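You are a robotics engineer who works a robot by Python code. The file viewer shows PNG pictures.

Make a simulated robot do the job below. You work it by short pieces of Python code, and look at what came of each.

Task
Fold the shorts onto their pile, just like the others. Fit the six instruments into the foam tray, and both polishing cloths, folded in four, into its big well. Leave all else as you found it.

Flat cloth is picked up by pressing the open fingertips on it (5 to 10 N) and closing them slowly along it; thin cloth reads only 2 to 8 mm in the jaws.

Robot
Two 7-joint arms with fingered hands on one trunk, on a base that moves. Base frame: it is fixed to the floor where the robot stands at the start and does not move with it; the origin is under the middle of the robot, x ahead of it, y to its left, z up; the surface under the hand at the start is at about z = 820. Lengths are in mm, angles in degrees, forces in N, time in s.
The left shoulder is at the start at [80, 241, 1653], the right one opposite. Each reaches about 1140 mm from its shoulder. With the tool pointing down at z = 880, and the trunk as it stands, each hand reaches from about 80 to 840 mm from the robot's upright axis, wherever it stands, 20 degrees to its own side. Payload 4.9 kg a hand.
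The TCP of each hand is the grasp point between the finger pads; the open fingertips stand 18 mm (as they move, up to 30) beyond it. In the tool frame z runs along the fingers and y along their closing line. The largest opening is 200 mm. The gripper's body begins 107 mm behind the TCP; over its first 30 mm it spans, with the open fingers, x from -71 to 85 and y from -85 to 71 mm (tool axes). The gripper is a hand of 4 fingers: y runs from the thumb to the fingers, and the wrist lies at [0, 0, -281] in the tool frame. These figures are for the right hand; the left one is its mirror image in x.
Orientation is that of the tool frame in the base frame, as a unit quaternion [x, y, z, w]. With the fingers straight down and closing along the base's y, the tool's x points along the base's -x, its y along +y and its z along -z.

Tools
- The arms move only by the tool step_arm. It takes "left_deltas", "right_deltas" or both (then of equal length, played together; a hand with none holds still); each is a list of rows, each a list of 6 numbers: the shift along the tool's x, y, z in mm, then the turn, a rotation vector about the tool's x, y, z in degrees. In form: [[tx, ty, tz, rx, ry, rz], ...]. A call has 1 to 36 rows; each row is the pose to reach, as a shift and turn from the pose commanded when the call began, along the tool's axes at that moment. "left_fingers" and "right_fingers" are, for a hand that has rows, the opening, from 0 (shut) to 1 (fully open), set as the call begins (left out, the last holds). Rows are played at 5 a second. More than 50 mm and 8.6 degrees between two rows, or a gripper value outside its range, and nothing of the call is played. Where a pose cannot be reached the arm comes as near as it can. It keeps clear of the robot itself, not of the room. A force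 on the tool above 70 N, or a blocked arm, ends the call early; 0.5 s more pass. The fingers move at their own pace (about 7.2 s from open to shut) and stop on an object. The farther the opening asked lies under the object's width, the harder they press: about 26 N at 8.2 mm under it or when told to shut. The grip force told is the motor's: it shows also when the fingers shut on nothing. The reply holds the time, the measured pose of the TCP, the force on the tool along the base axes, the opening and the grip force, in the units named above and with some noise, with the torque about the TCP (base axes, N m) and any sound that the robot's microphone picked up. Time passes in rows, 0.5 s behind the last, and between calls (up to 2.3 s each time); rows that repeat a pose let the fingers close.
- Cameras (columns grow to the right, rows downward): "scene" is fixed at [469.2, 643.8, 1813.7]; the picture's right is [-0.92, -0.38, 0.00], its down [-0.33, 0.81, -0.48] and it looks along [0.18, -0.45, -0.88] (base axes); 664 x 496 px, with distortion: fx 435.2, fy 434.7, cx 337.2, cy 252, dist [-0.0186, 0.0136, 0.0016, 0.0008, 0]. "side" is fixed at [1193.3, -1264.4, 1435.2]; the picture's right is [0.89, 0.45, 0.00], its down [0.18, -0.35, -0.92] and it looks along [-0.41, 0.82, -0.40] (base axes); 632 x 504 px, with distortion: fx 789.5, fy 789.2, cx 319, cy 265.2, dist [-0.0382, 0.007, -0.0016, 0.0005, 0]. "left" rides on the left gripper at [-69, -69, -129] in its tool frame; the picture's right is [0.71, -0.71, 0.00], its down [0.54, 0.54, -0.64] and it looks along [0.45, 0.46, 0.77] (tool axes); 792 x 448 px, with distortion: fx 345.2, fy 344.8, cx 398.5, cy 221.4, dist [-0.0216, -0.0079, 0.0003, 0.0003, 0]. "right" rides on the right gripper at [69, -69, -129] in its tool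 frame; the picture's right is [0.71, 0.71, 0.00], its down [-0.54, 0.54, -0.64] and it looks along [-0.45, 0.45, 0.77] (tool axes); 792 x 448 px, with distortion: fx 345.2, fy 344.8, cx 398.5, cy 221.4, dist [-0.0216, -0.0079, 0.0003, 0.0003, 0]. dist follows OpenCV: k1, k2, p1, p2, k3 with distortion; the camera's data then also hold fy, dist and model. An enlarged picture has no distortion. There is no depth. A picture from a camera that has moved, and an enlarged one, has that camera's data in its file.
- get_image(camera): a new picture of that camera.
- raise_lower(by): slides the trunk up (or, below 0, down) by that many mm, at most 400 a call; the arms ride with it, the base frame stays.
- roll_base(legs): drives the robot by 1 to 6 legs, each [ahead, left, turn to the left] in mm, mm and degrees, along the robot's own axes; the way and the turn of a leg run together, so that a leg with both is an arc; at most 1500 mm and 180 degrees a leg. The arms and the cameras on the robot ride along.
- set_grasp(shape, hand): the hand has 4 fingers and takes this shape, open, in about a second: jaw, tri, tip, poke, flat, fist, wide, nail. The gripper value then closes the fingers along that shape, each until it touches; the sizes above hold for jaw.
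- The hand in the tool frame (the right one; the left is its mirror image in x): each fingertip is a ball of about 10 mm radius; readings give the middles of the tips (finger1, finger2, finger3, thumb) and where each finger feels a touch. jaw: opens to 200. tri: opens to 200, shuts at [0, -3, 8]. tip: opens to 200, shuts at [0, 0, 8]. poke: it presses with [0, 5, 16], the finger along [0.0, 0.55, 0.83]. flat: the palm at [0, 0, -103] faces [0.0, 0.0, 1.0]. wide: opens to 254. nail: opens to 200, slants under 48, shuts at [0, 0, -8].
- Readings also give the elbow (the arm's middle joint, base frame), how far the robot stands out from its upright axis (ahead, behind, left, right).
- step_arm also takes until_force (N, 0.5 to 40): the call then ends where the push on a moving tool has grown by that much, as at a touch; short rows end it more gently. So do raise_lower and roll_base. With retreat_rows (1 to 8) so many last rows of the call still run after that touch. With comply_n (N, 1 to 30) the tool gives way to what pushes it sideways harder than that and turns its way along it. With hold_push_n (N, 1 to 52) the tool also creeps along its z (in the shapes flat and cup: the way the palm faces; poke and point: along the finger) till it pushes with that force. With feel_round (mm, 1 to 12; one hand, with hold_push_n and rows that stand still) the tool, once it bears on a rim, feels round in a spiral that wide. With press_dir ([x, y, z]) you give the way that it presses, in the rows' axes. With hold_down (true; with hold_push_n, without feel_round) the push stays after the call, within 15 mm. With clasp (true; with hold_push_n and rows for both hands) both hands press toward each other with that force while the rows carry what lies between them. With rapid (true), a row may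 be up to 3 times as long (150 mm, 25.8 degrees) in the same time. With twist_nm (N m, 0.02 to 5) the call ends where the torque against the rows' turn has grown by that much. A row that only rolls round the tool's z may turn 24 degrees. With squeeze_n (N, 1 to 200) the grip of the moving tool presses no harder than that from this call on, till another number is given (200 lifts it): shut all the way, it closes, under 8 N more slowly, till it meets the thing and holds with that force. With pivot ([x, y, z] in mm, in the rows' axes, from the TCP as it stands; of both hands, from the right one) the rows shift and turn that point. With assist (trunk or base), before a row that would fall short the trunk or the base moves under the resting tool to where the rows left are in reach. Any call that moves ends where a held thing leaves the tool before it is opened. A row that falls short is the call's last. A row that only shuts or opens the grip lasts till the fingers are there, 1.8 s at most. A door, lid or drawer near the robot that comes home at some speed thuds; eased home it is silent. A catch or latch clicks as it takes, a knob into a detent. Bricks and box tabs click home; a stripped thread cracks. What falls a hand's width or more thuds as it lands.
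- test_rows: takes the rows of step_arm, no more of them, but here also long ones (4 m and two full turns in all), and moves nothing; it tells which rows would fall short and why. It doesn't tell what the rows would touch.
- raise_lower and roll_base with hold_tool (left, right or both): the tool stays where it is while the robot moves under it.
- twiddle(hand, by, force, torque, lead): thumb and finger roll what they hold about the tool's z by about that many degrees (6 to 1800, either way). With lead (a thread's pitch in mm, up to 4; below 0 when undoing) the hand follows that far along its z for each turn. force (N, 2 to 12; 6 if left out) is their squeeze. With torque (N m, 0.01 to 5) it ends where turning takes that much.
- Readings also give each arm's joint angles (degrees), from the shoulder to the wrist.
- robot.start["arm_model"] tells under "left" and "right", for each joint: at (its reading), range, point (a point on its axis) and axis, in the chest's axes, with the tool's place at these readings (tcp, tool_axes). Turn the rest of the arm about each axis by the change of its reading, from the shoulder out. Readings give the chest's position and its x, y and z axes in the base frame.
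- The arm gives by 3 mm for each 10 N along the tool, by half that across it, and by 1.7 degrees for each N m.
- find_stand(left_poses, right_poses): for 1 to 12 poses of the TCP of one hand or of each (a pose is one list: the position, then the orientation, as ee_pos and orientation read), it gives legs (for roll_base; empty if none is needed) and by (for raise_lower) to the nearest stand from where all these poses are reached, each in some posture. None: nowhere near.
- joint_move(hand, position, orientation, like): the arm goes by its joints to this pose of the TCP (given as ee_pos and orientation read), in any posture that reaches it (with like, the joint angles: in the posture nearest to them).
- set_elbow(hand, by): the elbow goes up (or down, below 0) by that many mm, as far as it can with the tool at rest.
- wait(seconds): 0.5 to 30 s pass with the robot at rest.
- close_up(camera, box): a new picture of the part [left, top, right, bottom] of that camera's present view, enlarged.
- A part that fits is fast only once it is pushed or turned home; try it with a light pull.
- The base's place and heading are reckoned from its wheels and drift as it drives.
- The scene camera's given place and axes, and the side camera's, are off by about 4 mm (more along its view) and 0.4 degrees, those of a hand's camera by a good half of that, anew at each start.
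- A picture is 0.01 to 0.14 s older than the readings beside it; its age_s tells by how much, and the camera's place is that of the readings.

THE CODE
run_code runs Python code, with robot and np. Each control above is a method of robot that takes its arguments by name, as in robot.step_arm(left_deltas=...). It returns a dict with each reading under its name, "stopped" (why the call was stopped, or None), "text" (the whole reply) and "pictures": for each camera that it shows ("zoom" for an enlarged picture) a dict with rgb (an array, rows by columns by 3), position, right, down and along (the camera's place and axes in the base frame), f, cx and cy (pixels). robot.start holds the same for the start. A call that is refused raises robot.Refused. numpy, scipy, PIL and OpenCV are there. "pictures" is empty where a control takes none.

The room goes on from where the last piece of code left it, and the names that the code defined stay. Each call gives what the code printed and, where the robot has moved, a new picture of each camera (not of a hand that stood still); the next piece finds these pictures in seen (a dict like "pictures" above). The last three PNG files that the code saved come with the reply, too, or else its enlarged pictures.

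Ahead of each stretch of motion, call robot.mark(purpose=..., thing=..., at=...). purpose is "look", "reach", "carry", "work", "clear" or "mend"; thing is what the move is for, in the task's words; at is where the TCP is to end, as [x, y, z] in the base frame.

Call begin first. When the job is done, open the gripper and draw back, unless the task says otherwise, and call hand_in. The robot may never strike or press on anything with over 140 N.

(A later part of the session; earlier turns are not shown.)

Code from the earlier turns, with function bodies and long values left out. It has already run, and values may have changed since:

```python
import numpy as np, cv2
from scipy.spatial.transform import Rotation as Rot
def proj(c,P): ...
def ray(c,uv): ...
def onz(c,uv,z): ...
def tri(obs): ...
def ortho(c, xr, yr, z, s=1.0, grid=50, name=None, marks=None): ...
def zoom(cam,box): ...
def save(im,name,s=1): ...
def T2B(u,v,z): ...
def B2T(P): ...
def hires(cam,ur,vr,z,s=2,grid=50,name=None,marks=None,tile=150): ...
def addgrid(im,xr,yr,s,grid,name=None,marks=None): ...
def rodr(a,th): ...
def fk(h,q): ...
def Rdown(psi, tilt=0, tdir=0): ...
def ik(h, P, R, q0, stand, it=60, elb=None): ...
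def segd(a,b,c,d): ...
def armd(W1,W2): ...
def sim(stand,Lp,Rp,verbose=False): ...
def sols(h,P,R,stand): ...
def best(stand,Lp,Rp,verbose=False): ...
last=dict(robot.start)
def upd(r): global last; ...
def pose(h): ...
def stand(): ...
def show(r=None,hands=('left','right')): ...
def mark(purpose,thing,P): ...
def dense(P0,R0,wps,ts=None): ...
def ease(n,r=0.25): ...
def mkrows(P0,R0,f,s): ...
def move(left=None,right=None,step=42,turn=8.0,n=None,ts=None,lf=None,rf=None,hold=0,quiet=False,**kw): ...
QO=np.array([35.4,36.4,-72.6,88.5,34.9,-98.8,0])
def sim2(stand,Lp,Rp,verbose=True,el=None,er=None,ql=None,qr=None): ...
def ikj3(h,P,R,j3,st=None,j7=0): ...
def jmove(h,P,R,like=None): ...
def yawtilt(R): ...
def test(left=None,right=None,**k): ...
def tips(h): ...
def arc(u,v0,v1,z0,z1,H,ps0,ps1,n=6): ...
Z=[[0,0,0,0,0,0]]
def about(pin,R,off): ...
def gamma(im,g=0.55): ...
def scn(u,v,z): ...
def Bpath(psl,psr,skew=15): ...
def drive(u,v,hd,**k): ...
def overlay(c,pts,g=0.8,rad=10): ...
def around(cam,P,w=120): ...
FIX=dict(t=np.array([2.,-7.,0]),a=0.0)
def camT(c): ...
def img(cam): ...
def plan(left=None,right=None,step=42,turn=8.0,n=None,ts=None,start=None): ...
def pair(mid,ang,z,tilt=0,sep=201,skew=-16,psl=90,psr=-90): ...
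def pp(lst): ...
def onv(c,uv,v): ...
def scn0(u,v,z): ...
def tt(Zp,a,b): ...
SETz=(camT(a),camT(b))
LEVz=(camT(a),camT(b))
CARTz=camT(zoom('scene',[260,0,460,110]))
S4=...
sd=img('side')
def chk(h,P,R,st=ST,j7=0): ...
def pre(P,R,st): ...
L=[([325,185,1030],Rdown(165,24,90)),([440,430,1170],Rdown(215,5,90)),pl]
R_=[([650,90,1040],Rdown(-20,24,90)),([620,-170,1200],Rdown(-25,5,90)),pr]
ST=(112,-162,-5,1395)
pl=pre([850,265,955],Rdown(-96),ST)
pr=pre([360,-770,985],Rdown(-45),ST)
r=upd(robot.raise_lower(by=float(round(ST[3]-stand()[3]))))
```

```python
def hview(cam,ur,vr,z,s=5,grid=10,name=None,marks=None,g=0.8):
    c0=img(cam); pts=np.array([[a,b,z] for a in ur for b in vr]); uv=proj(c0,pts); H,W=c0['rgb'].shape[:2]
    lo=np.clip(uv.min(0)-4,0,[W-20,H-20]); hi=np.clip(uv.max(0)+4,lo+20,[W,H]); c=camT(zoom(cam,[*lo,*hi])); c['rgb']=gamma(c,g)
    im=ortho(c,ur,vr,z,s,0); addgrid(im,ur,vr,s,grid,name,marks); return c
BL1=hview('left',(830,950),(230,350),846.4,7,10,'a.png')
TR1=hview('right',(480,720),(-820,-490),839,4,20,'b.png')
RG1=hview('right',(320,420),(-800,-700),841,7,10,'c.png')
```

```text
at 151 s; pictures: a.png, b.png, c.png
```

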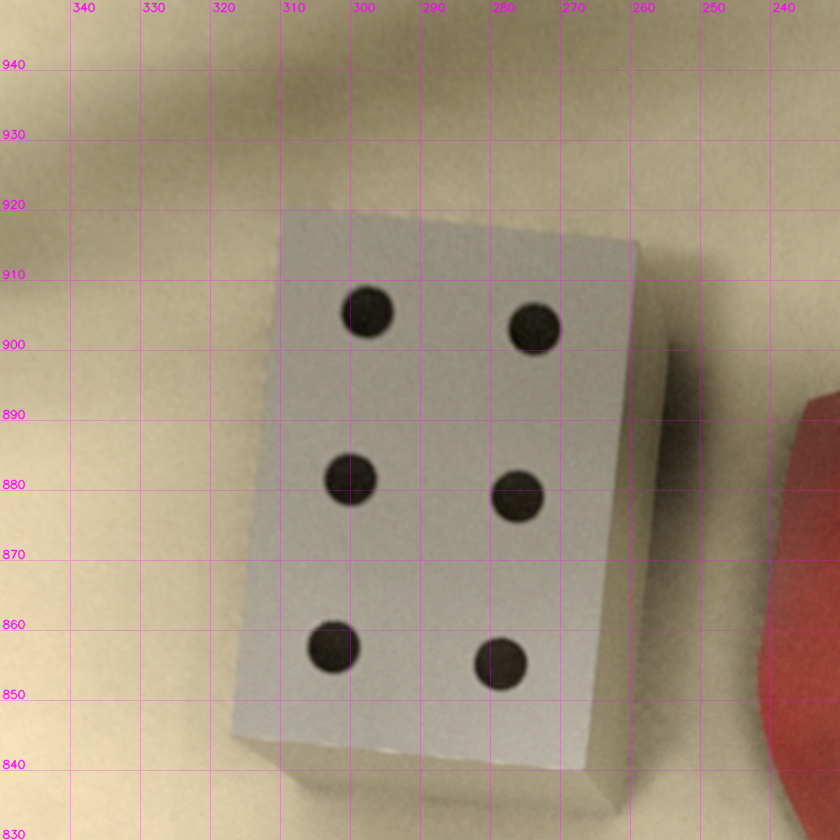

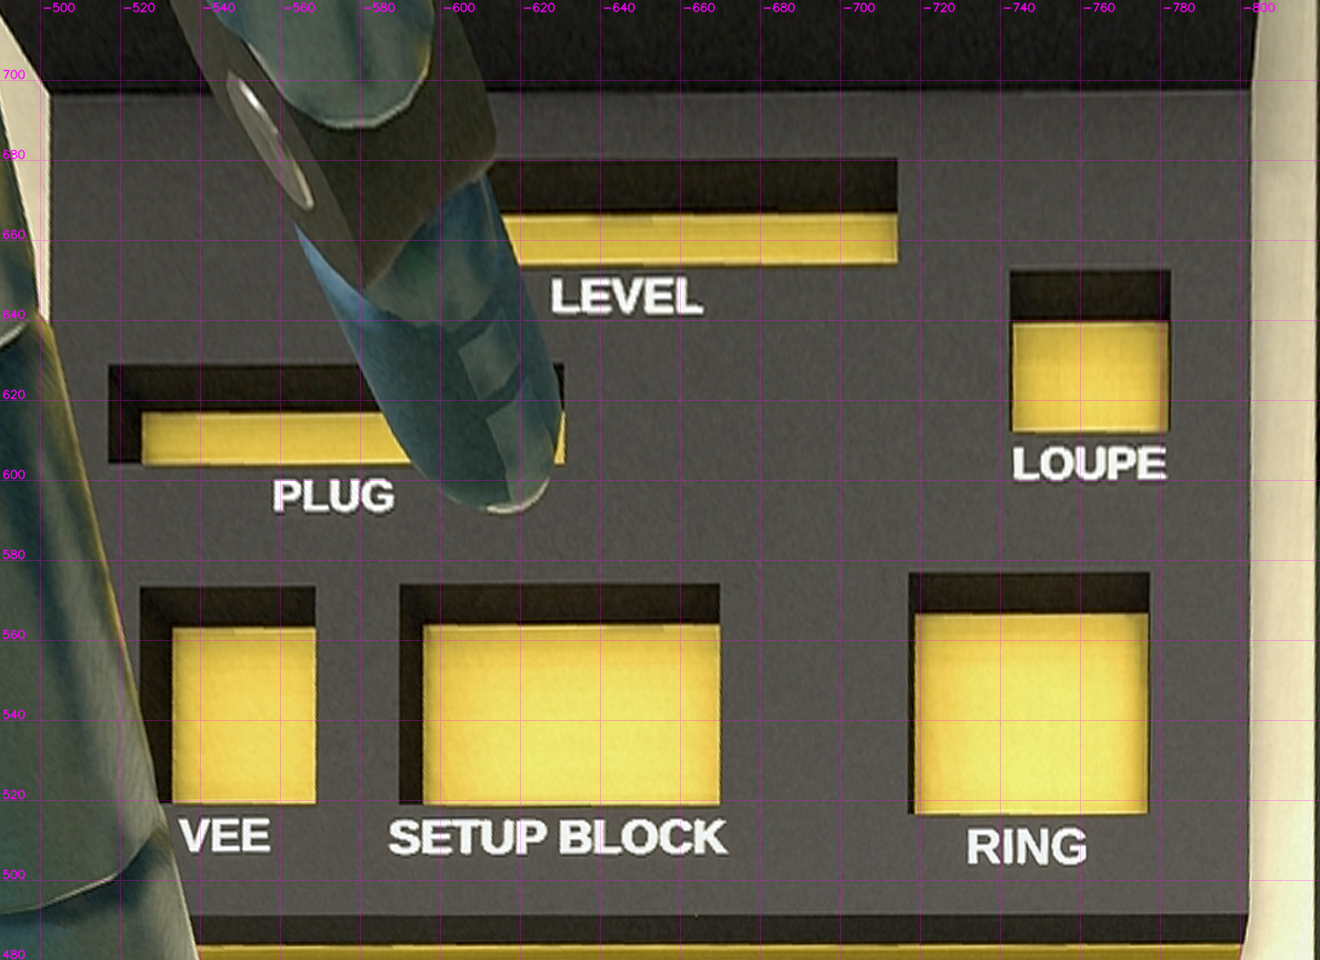

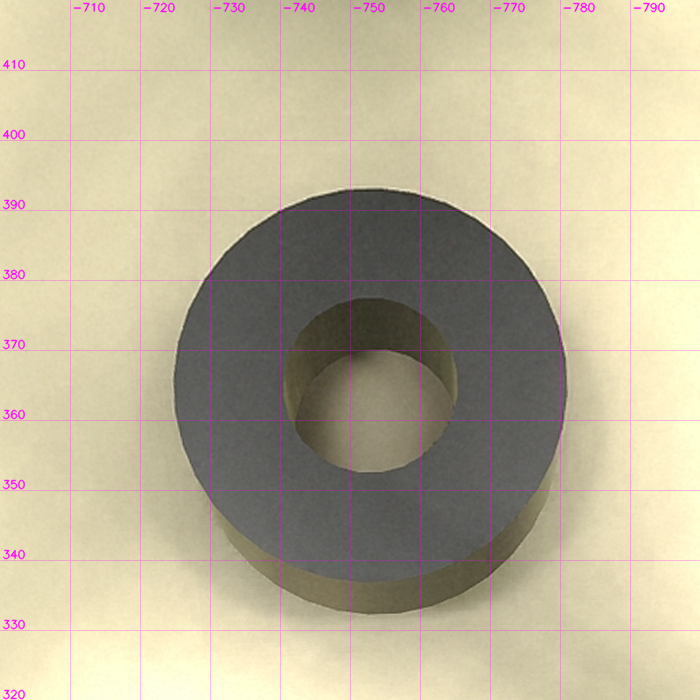

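```python
WELL=dict(setup=(546.5,-629.9),vee=(546.3,-546.9),ring=(546.7,-747.3),plug=(616.4,-574.1),level=(667.2,-647.3),loupe=(632.3,-762.5))
Rb=Rdown(-95.8)
L=[([872,285,925],Rb),([880.3,288,885],Rb),([880.3,288,849],Rb)]; R_=[([365,-756,935],Rdown(-45)),([365,-753,885],Rdown(-45)),([365,-753,844],Rdown(-45))]
t=test(left=L,right=R_,ts=[0,1,2,3],n=22)
if 'short' not in t['text']:
    mark('reach','setup block and ring gauge',[880.3,288,849])
    move(left=L,right=R_,ts=[0,1,2,3],n=22,rf=0.37)
    print(tips('left').round(1),tips('right').round(1))
    hview('left',(820,950),(220,350),846.4,6,10,'a.png',marks=tips('left'))
    hview('right',(310,420),(-810,-700),841,6,10,'b.png',marks=tips('right'))
```

```text
22 rows; every row is in reach
stopped: None | t 156.3
left [880.9 286.6 848.8] (-96.0, 0.3) w 94.6 g 0.1 F [-0.6 -1.2 -0.8] q [ 58  56 -75  71  53 -91   7] elb [ 468.  348. 1151.]
right [ 364.5 -753.8  843.4] (-45.1, 0.0) w 73.7 g 0.1 F [-0.2  0.6  1.7] q [  99   98 -140  124   64  -45  -17] elb [  96. -848. 1429.]
stand [ 112.5 -160.2   -4.3 1394.8]
  > left joints allow a turn about the tool's z of: [180.0, -180.0]
  > right joints allow a turn about the tool's z of: [190.0, -160.0]
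[[865.7 141.3 861.7]
 [937.2 280.1 840.6]
 [895.7 431.1 860.8]
 [824.4 292.  841.3]] [[ 331.3 -720.   835.2]
 [ 397.7 -720.5  834.9]
 [ 397.  -786.4  836.4]
 [ 331.4 -785.9  834.6]]
at 156 s; pictures: scene, right, left, side, a.png, b.png
```

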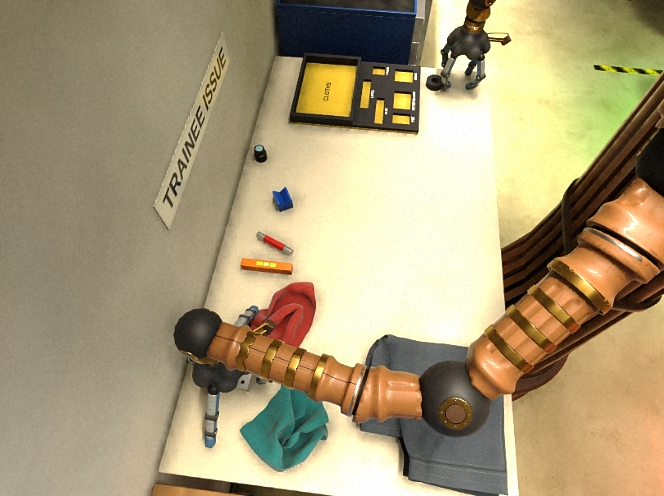

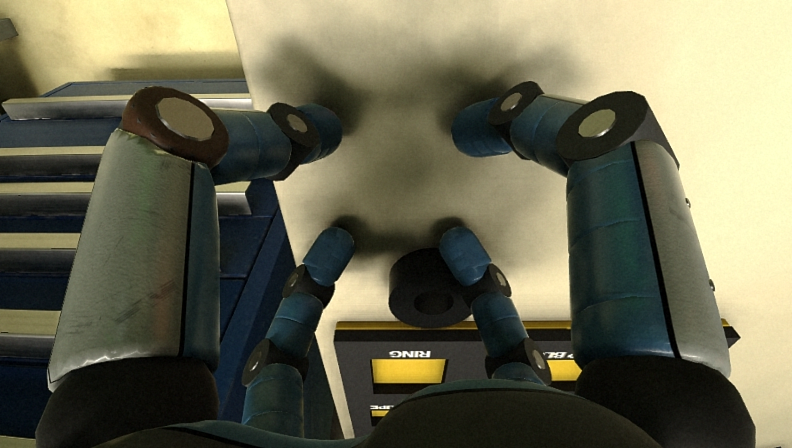

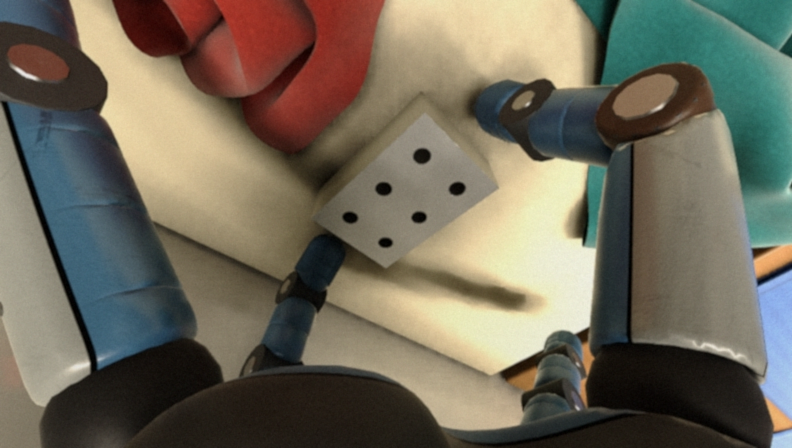

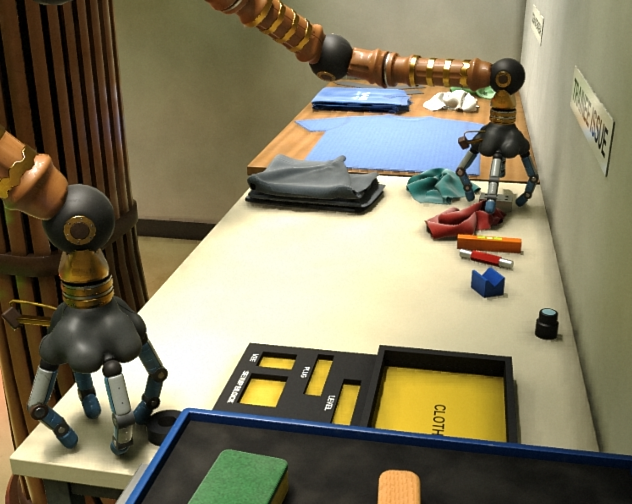

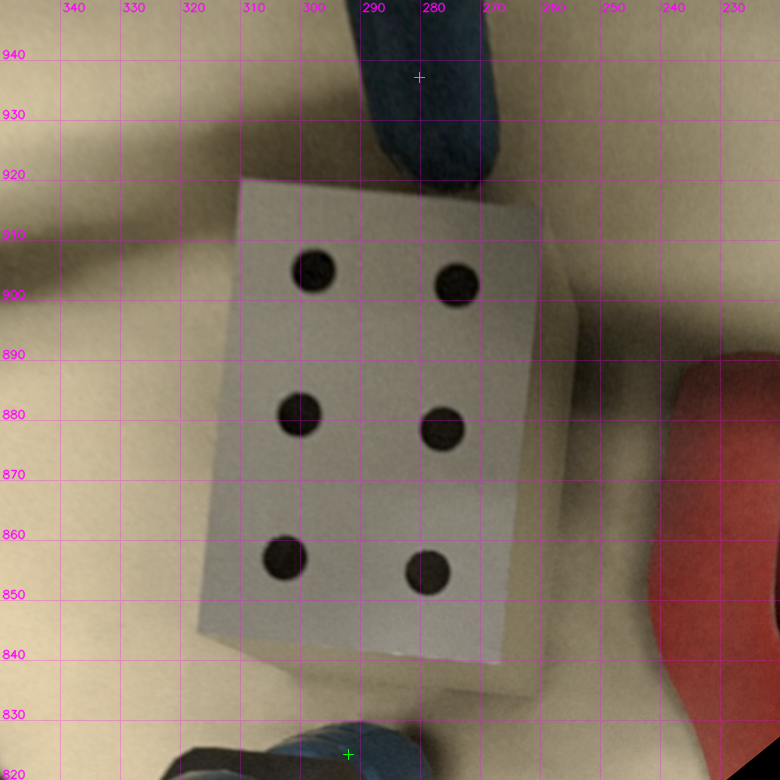

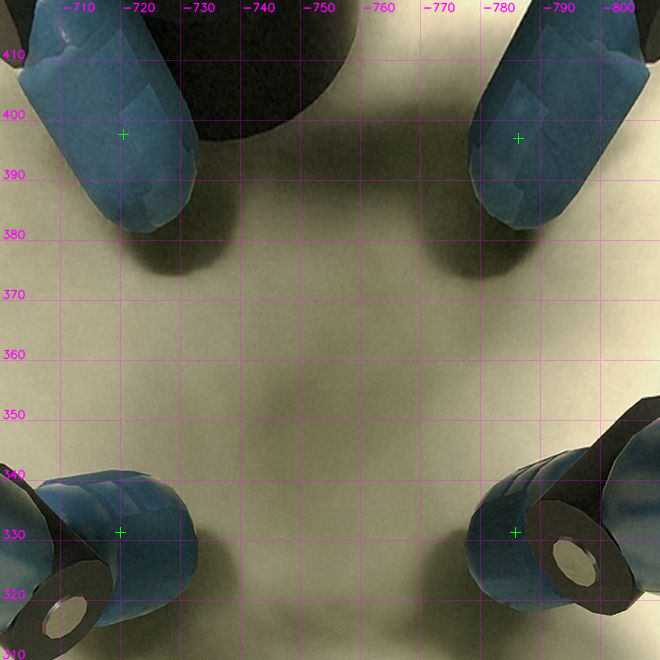

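```python
print(last['text'])
hview('right',(380,520),(-800,-660),841,5,10,'a.png',marks=tips('right'))
save(gamma(around('scene',[420,-740,840],110),0.7),'b.png',1.4); save(gamma(around('side',[400,-740,850],170),0.7),'c.png',1.4)
```

```text
t: 156.3
left_ee_pos: [767.8, 518.3, 848.8]
left_orientation: [0.643, 0.766, -0.002, 0.001]
left_ft_force: [-0.3, -1.3, -0.8]
left_wrist_torque: [0.22, -0.06, -0.11]
left_width: 94.6
left_grasp_force: 0.1
left_shape: tip
left_fingertips: [[-146.1, 0.1, -12.3], [-0.5, 56.7, 8.1], [145.2, -0.5, -12.6], [-0.5, -56.8, 7.6]]
left_joint angles: [57.6, 55.6, -75.3, 70.9, 53.2, -90.6, 6.9]
left_elbow: [354.0, 464.0, 1151.0]
right_ee_pos: [558.1, -624.1, 843.4]
right_orientation: [0.251, 0.968, 0.0, 0.0]
right_ft_force: [-0.3, 0.5, 1.7]
right_wrist_torque: [-0.08, 0.02, 0.05]
right_width: 73.7
right_grasp_force: 0.1
right_shape: jaw
right_fingertips: [[47.3, 0.4, 8.2], [0.1, 47.0, 8.5], [-46.1, 0.0, 7.0], [0.6, -46.1, 8.8]]
right_joint angles: [99.1, 98.5, -139.7, 124.3, 64.4, -45.0, -17.3]
right_elbow: [326.0, -788.9, 1429.0]
left joints allow a turn about the tool's z of: [180.0, -180.0]
right joints allow a turn about the tool's z of: [190.0, -160.0]
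trunk travel left (down, up): [-413.0, 427.0]
robot x, y, heading: [152.3, -123.0, 11.7]
stands out: [830.0, 300.0, 670.0, 760.0]
chest position: [157.3, -123.9, 1394.8]
chest axes: [[0.9796, 0.2009, -0.003], [-0.2009, 0.9796, 0.0006], [0.003, 0.0001, 1.0]]
at 156 s; pictures: a.png, b.png, c.png
```

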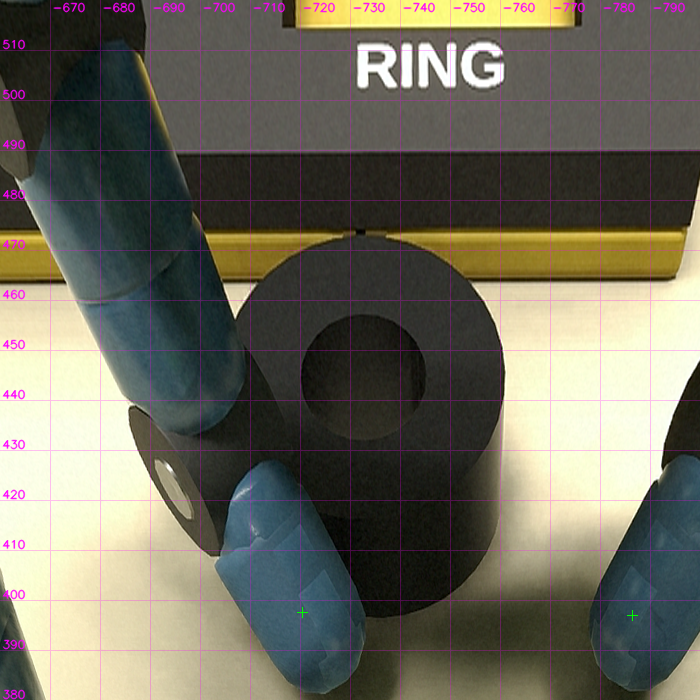

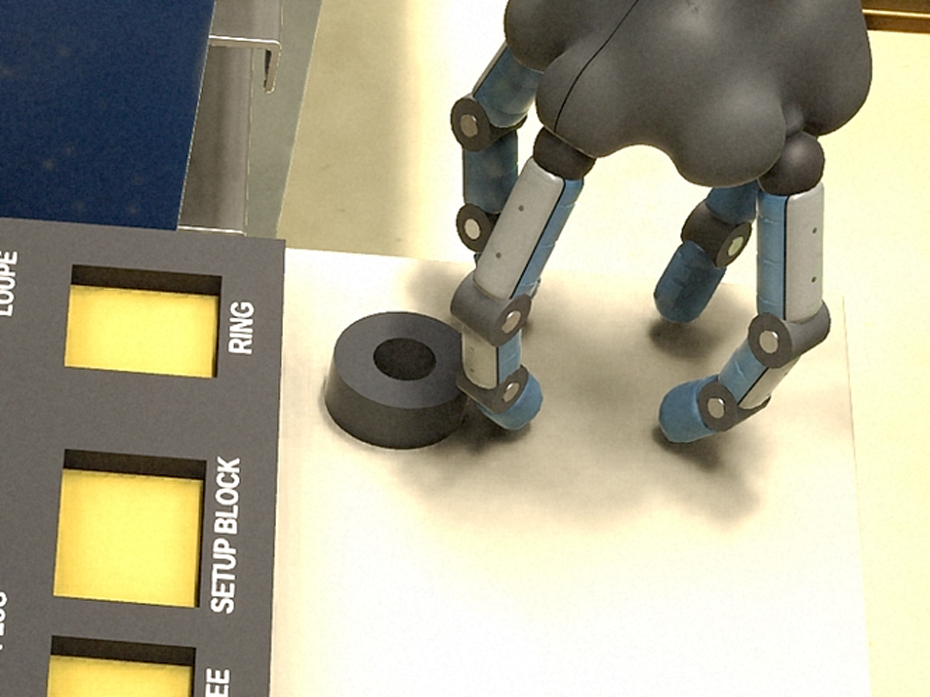

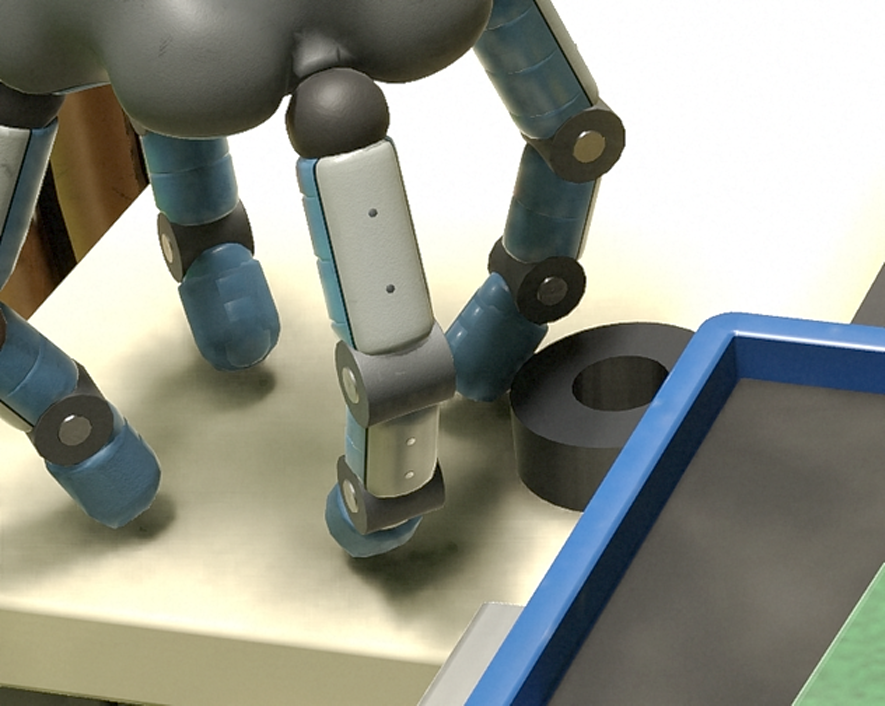

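```python
mark('mend','ring gauge',[444.7,-732.6,885])
R_=[([362,-754,868],Rdown(-45)),([372,-751,888],Rdown(-45)),([430,-736,890],Rdown(-45)),([444.7,-732.6,880],Rdown(-45))]
L=[([880.2,288,849],Rb)]*4
move(left=L,right=R_,ts=[0,1,1.8,3.4,4.2],n=14,lf=0.0,rf=0.345)
print(tips('left').round(1),tips('right').round(1))
hview('left',(820,950),(220,350),846.4,6,10,'a.png',marks=tips('left'))
hview('right',(390,500),(-790,-680),841,6,10,'b.png',marks=tips('right'))
```

```text
stopped: None | t 160.3
left [880.2 287.6 848.1] (-95.7, 0.2) w 72.2 g 25.5 F [-0.4 -1.1 -3.3] q [ 58  55 -76  72  52 -91   8] elb [ 465.  349. 1149.]
right [ 445.  -732.   880.1] (-45.1, 0.1) w 69.9 g 0.0 F [1.7 0.8 0.8] q [  91  100 -133  124   72  -49  -14] elb [ 161. -854. 1443.]
stand [ 112.5 -160.2   -4.3 1394.8]
  > left_touch: [-, [-0.2, 41.4, 7.8], -, [-0.5, -34.8, 5.8]]
  > left joints allow a turn about the tool's z of: [180.0, -180.0]
  > right joints allow a turn about the tool's z of: [190.0, -160.0]
[[868.4 173.2 841.8]
 [926.7 282.6 840.2]
 [891.8 403.2 841.5]
 [839.  292.2 841.2]] [[ 413.8 -700.5  871.7]
 [ 476.1 -701.2  872. ]
 [ 476.6 -762.9  872.2]
 [ 414.  -762.9  872.8]]
at 160 s; pictures: scene, right, left, side, a.png, b.png
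```

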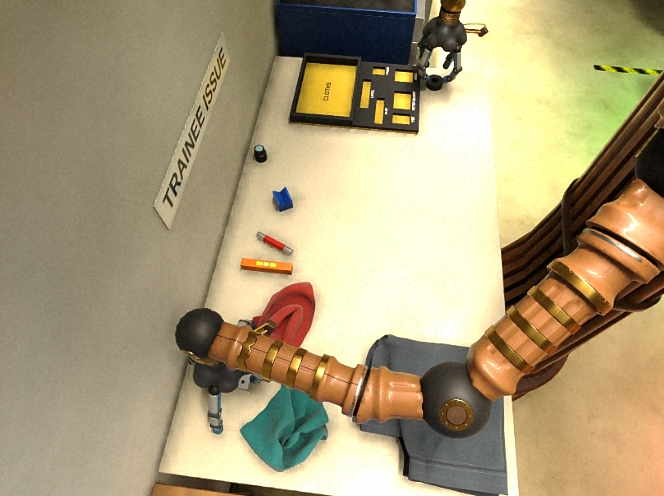

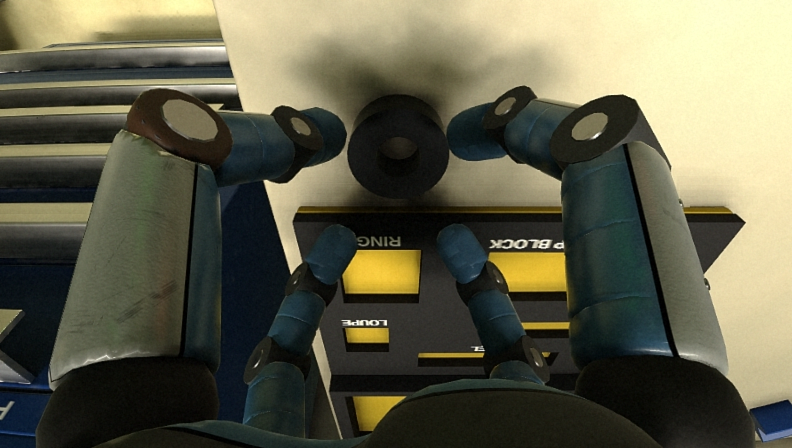

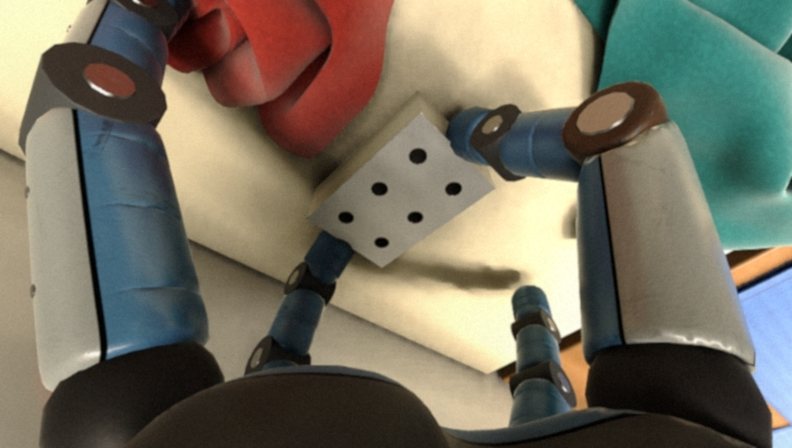

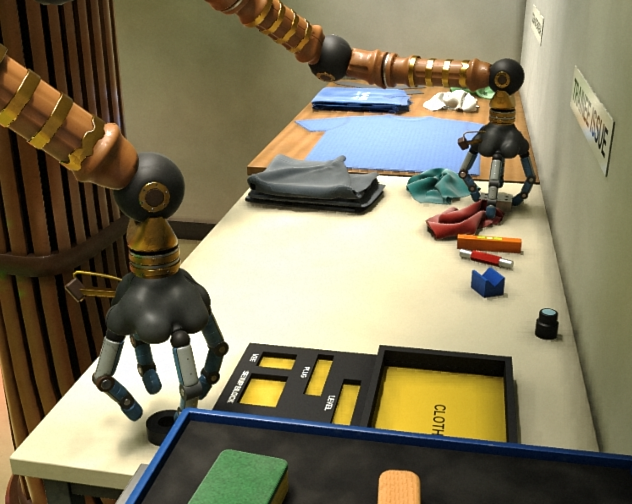

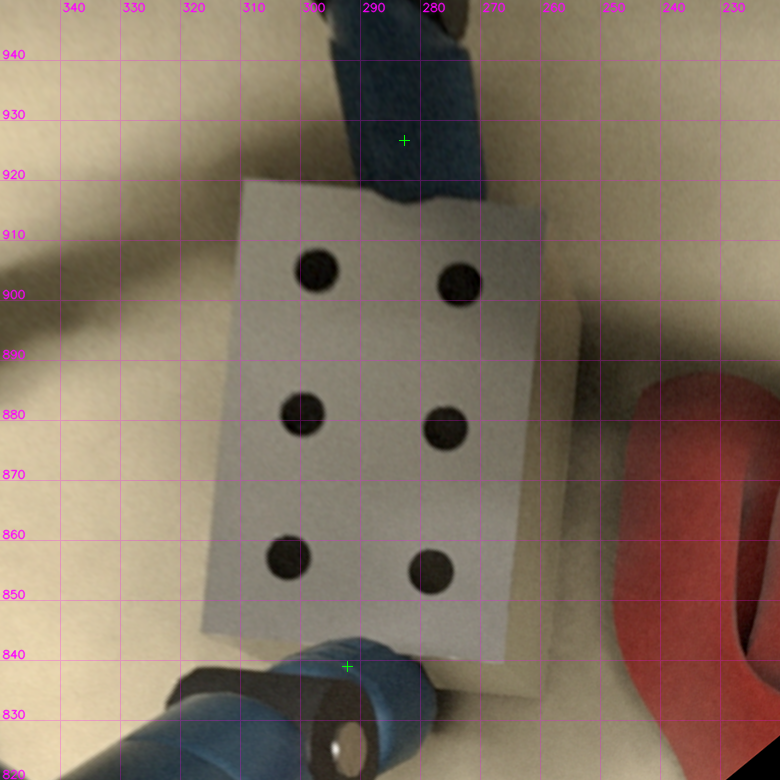

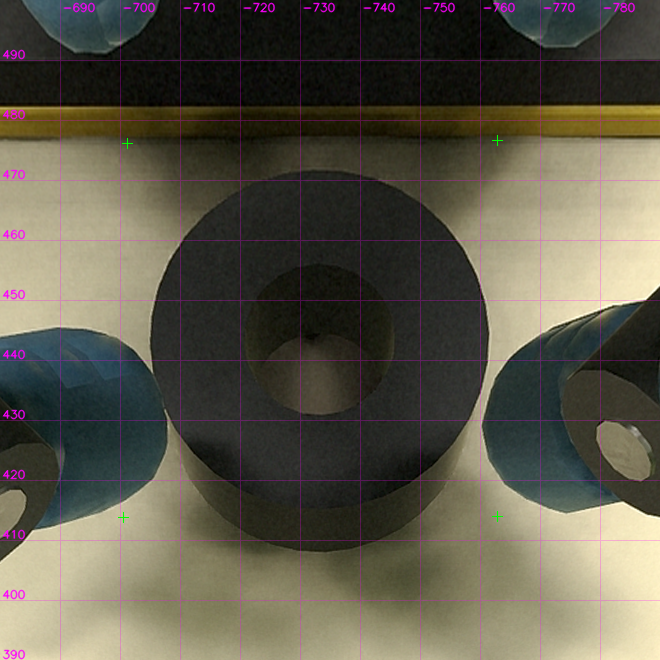

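```python
mark('reach','ring gauge',[443.6,-733.2,844])
move(left=[([880,288,862],Rb),([878,287,890],Rb)],right=[([443.6,-733.2,864],Rdown(-45)),([443.6,-733.2,844],Rdown(-45))],n=8)
r=upd(robot.step_arm(right_deltas=Z*5,right_fingers=0.0)); show(r)
print(tips('right').round(1))
hview('left',(820,950),(220,350),846.4+pose('left')[0][2]-848.1,6,10,'a.png',marks=tips('left'))
hview('right',(390,500),(-790,-680),841,6,10,'b.png',marks=tips('right'))
```

```text
stopped: None | t 162.7
left [877.9 286.9 890.4] (-95.7, 0.3) w 72.2 g 25.8 F [-1.   0.1 -6.6] q [ 59  57 -74  76  54 -95   9] elb [ 464.  359. 1160.]
right [ 444.3 -733.1  843.9] (-45.1, 0.1) w 69.9 g 0.0 F [ 1.8  0.  -0.2] q [  90   96 -136  121   68  -48  -13] elb [ 167. -856. 1413.]
stand [ 112.5 -160.2   -4.3 1395.4]
  > left_touch: [-, [-1.7, 40.4, 7.7], -, [0.1, -35.4, 6.9]]
  > left joints allow a turn about the tool's z of: [190.0, -180.0]
  > right joints allow a turn about the tool's z of: [200.0, -160.0]
stopped: None | t 165.1
left [877.9 286.8 890.5] (-95.7, 0.3) w 72.2 g 25.8 F [-1.1  0.1 -6.5] q [ 59  57 -74  76  54 -95   9] elb [ 464.  360. 1160.]
right [ 444.3 -733.2  843.1] (-45.0, 0.1) w 47.5 g 25.6 F [ 1.4  0.1 -0.3] q [  90   96 -136  121   68  -48  -13] elb [ 167. -856. 1413.]
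stand [ 112.5 -160.2   -4.3 1395.4]
  > left_touch: [-, [-1.6, 41.6, 8.5], -, [0.2, -34.9, 6.7]]
  > right_touch: [[29.4, 0.0, 7.8], [0.9, 25.9, 8.3], [-23.4, 1.4, 7.1], [0.3, -26.0, 8.9]]
  > right joints allow a turn about the tool's z of: [200.0, -160.0]
[[ 419.8 -708.7  835.7]
 [ 465.4 -710.3  835.2]
 [ 465.  -753.3  835.9]
 [ 421.8 -755.3  834.9]]
at 165 s; pictures: scene, right, left, side, a.png, b.png
```

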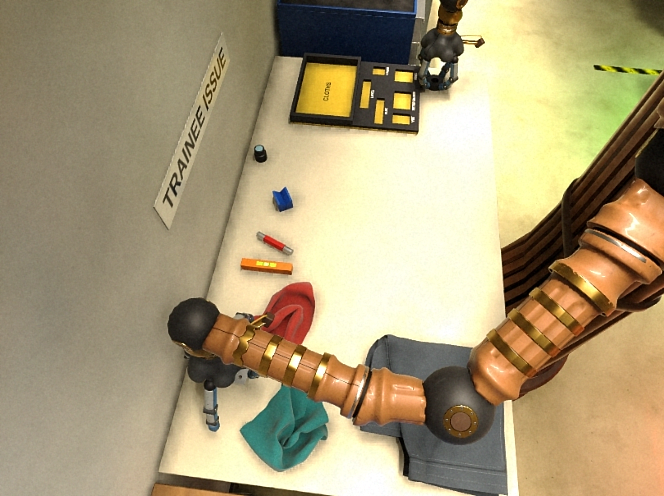

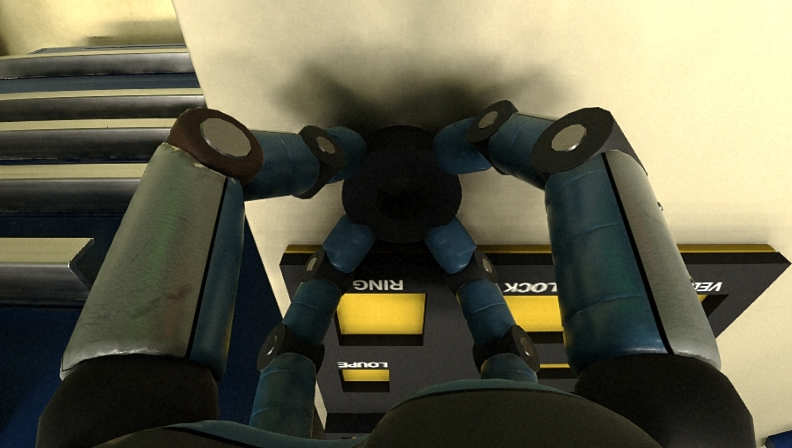

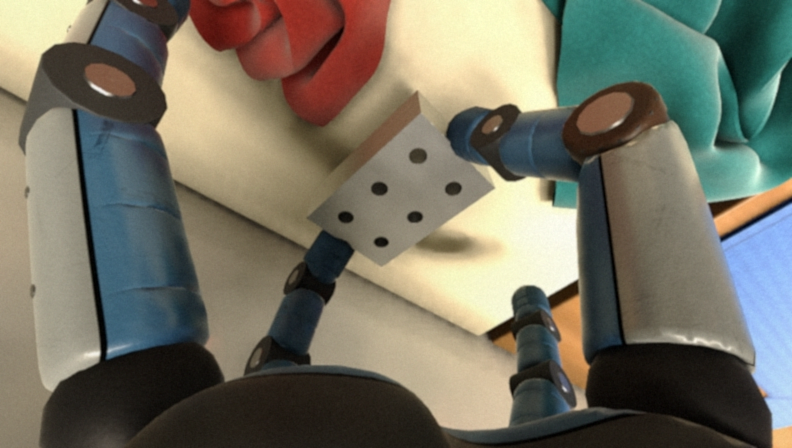

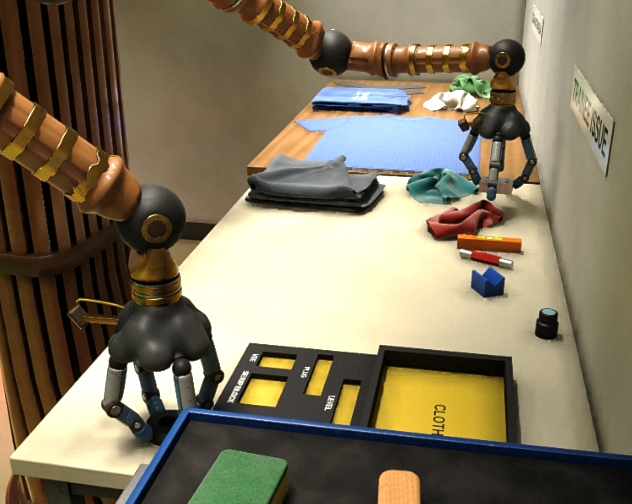

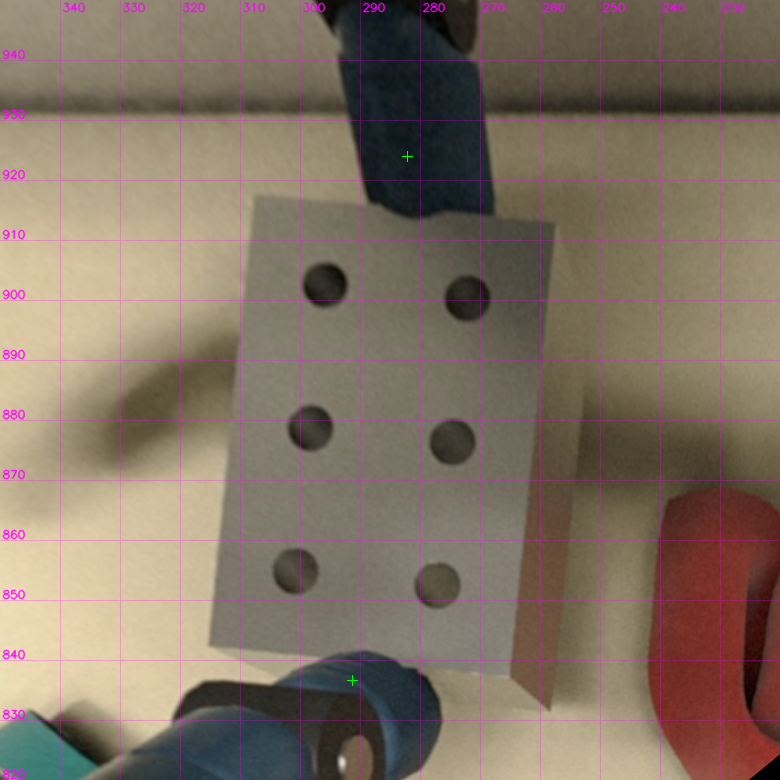

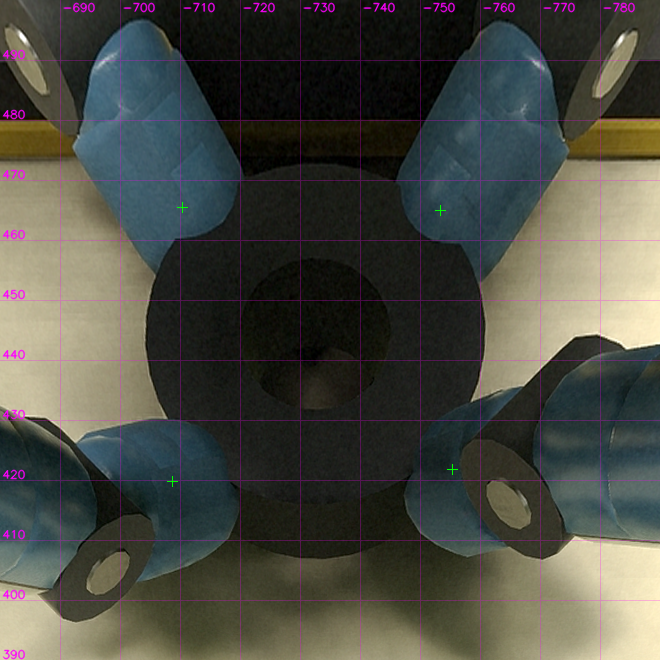

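```python
mark('carry','ring gauge',[546.4,-748,853])
Rr=Rdown(-45)
move(left=[([865,270,950],Rdown(-100)),([760,80,975],Rdown(-125)),([640,-130,965],Rdown(-150))],right=[([447,-734,876],Rr),([510,-744,885],Rr),([546.4,-748,866],Rr)],ts=[0,1,2.2,3.4],step=34)
def rect(c,du,dv,z,ang=0):
    Rz=Rot.from_euler('z',ang,degrees=True).as_matrix()[:2,:2]
    return [np.r_[np.array(c[:2])+Rz@[a*du/2,b*dv/2],z] for a,b in ((1,1),(1,-1),(-1,-1),(-1,1))]
z0=pose('right')[0][2]
hview('right',(500,600),(-800,-700),839,7,10,'a.png',g=0.55,marks=rect(WELL['ring'],60,60,839))
hview('right',(500,600),(-800,-700),z0-2.1,7,10,'b.png',g=0.55)
```

```text
stopped: None | t 171.8
left [ 638.8 -129.1  966.7] (-150.1, 0.5) w 72.2 g 26.1 F [-0.6 -1.3 -7.3] q [ 41  65 -95 122  66 -99  24] elb [ 560.  280. 1202.]
right [ 545.7 -748.8  866.4] (-45.1, 0.0) w 46.7 g 26.2 F [ 1.   0.9 -2.9] q [  81   96 -130  111   80  -50  -18] elb [ 242. -852. 1417.]
stand [ 112.5 -160.2   -4.3 1395.2]
  > left_touch: [-, [-0.4, 41.6, 7.4], -, [0.0, -35.5, 7.5]]
  > right_touch: [[28.7, 0.3, 6.9], [0.7, 26.0, 8.0], [-23.2, 0.4, 7.1], [-0.7, -26.2, 8.1]]
  > left joints allow a turn about the tool's z of: [200.0, -150.0]
  > right joints allow a turn about the tool's z of: [230.0, -150.0]
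at 172 s; pictures: scene, right, left, side, a.png, b.png
```

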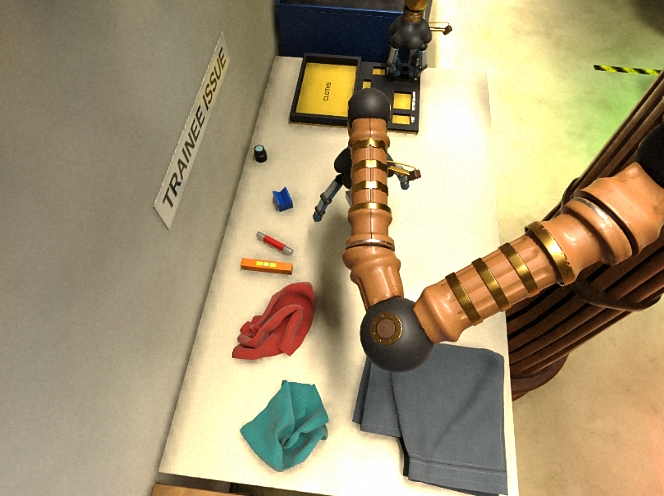

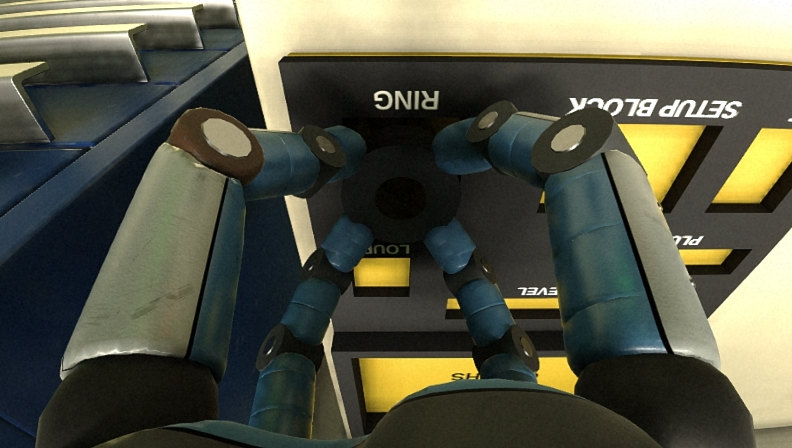

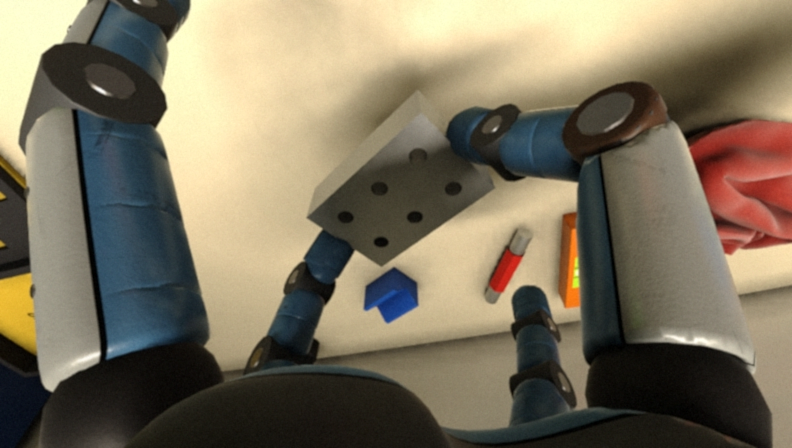

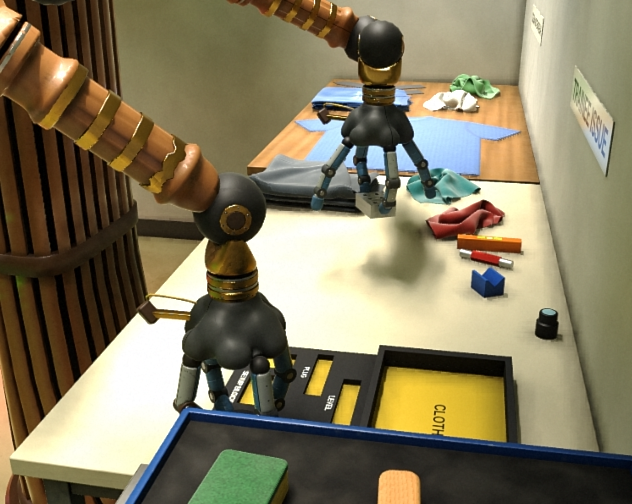

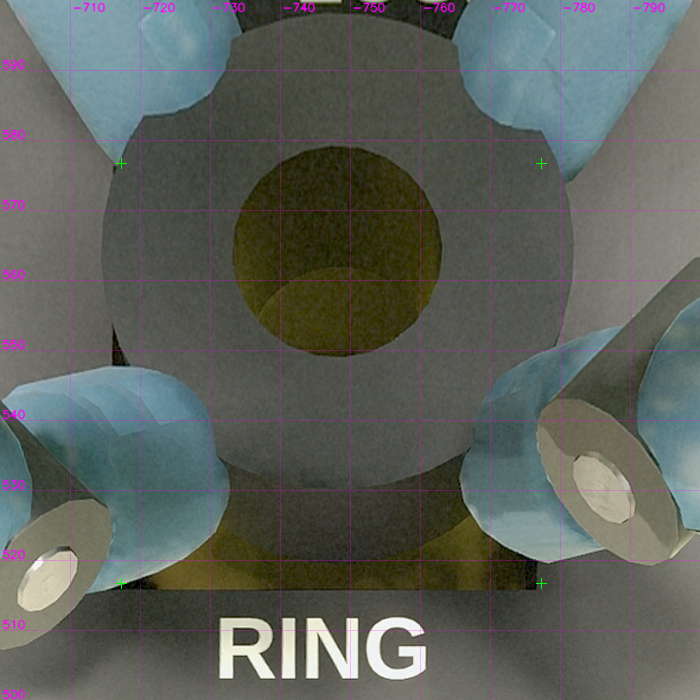

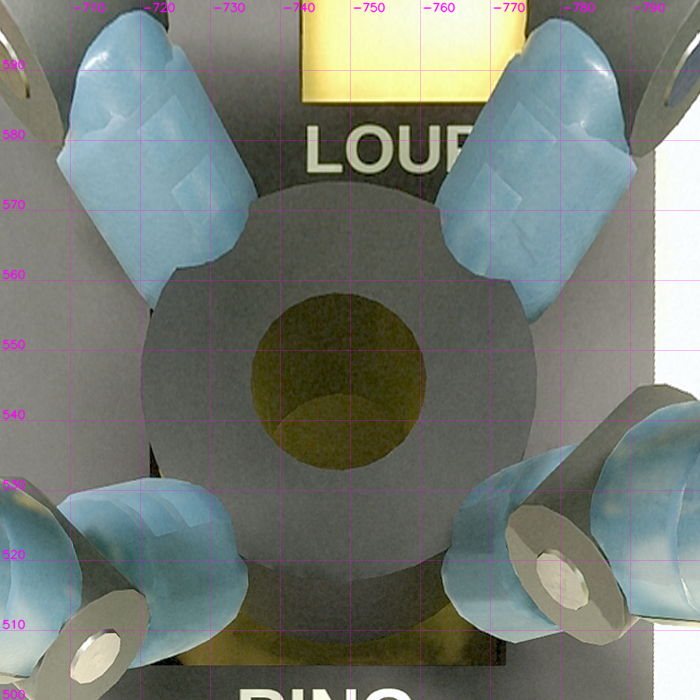

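```python
P=pose('right')[0]
r=move(right=[(P+[0.2,2.0,-3],None),([P[0]+0.2,P[1]+2.0,857],None)],step=4,until_force=7)
if r['stopped'] is None:
    mark('clear','ring gauge',[560,-860,1080])
    r=upd(robot.step_arm(right_deltas=Z*3,right_fingers=0.32)); show(r,('right',))
    hview('right',(500,600),(-800,-700),849,6,10,'a.png',g=0.55,marks=rect(WELL['ring'],60,60,839))
```

```text
stopped: None | t 172.9
right [ 545.9 -747.2  857.1] (-45.0, 0.1) w 46.7 g 25.9 F [ 0.5  1.2 -2.1] q [  83   93 -128  110   78  -54  -18] elb [ 230. -853. 1392.]
stand [ 112.5 -160.2   -4.3 1395.2]
  > left_touch: [-, [-1.3, 41.1, 8.4], -, [0.3, -34.4, 7.2]]
  > right_touch: [[28.8, 0.4, 7.0], [1.1, 26.1, 7.7], [-22.6, 0.2, 6.3], [-0.8, -26.4, 9.2]]
  > right joints allow a turn about the tool's z of: [230.0, -150.0]
stopped: None | t 174.8
right [ 546.2 -747.   856.6] (-45.0, 0.1) w 62.7 g 0.1 F [-0.3  1.5 -0.5] q [  83   93 -128  110   78  -54  -18] elb [ 231. -854. 1392.]
stand [ 112.5 -160.2   -4.3 1395.1]
  > left_touch: [-, [-0.7, 41.0, 8.5], -, [-0.2, -35.2, 6.3]]
  > right_touch: [[27.9, -0.3, 8.9], -, -, -]
  > right joints allow a turn about the tool's z of: [230.0, -150.0]
at 175 s; pictures: scene, right, side, a.png
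```

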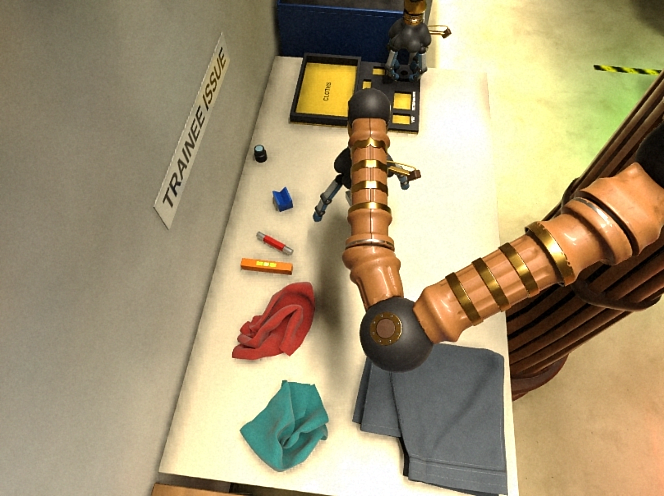

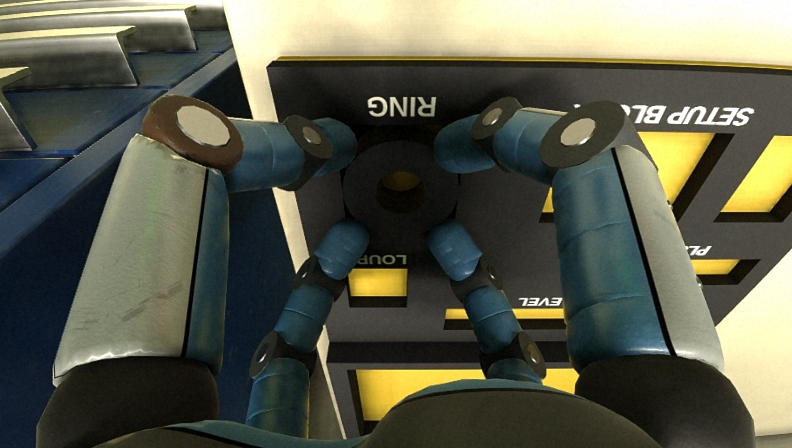

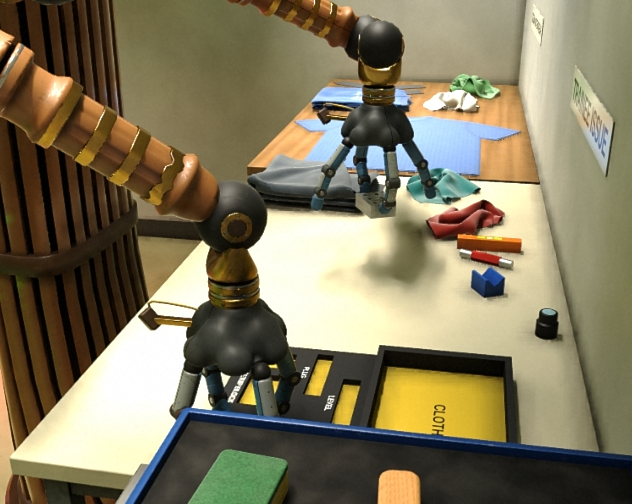

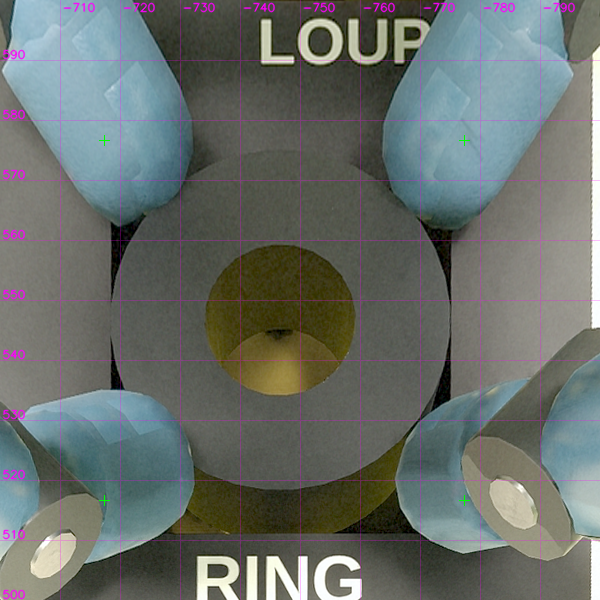

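```python
L=[([620,-190,965],Rdown(-155)),([580,-380,950],Rdown(-170)),([550,-580,915],Rdown(-179)),([546.4,-629.8,872],Rdown(-180))]
R_=[([546,-750,920],Rr),([555,-810,1060],Rr),([570,-865,1090],Rdown(-55)),([570,-870,1090],Rdown(-58))]
t=test(left=L,right=R_,ts=[0,1,2.4,3.8,4.8],step=32)
if 'short' not in t['text']:
    mark('carry','setup block',[546.4,-629.8,857])
    move(left=L,right=R_,ts=[0,1,2.4,3.8,4.8],step=32)
    z0=pose('left')[0][2]
    hview('left',(495,605),(-690,-570),839,7,10,'a.png',g=0.6,marks=rect(WELL['setup'],55,80,839))
    hview('left',(495,605),(-690,-570),z0-1.7,7,10,'b.png',g=0.7)
    save(gamma(around('side',[546,-630,850],110),0.7),'c.png',1.4)
```

```text
31 rows; every row is in reach
stopped: None | t 182.0
left [ 546.3 -629.8  872.1] (-179.8, 0.5) w 72.2 g 26.4 F [-1.7 -1.5 -6.6] q [-34  68 -83  53  67 -82   2] elb [ 512. -216. 1229.]
right [ 568.8 -870.3 1090.1] (-57.8, 0.6) w 63.8 g 0.0 F [1.5 0.4 0. ] q [  90  109 -110  103  106  -66  -31] elb [ 177. -836. 1528.]
stand [ 112.5 -160.2   -4.3 1395.1]
  > left_touch: [-, [-1.3, 40.8, 8.4], -, [-0.3, -35.7, 7.0]]
  > left joints allow a turn about the tool's z of: [170.0, -180.0]
  > right joints allow a turn about the tool's z of: [210.0, -140.0]
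at 182 s; pictures: scene, right, left, side, a.png, b.png, c.png
```

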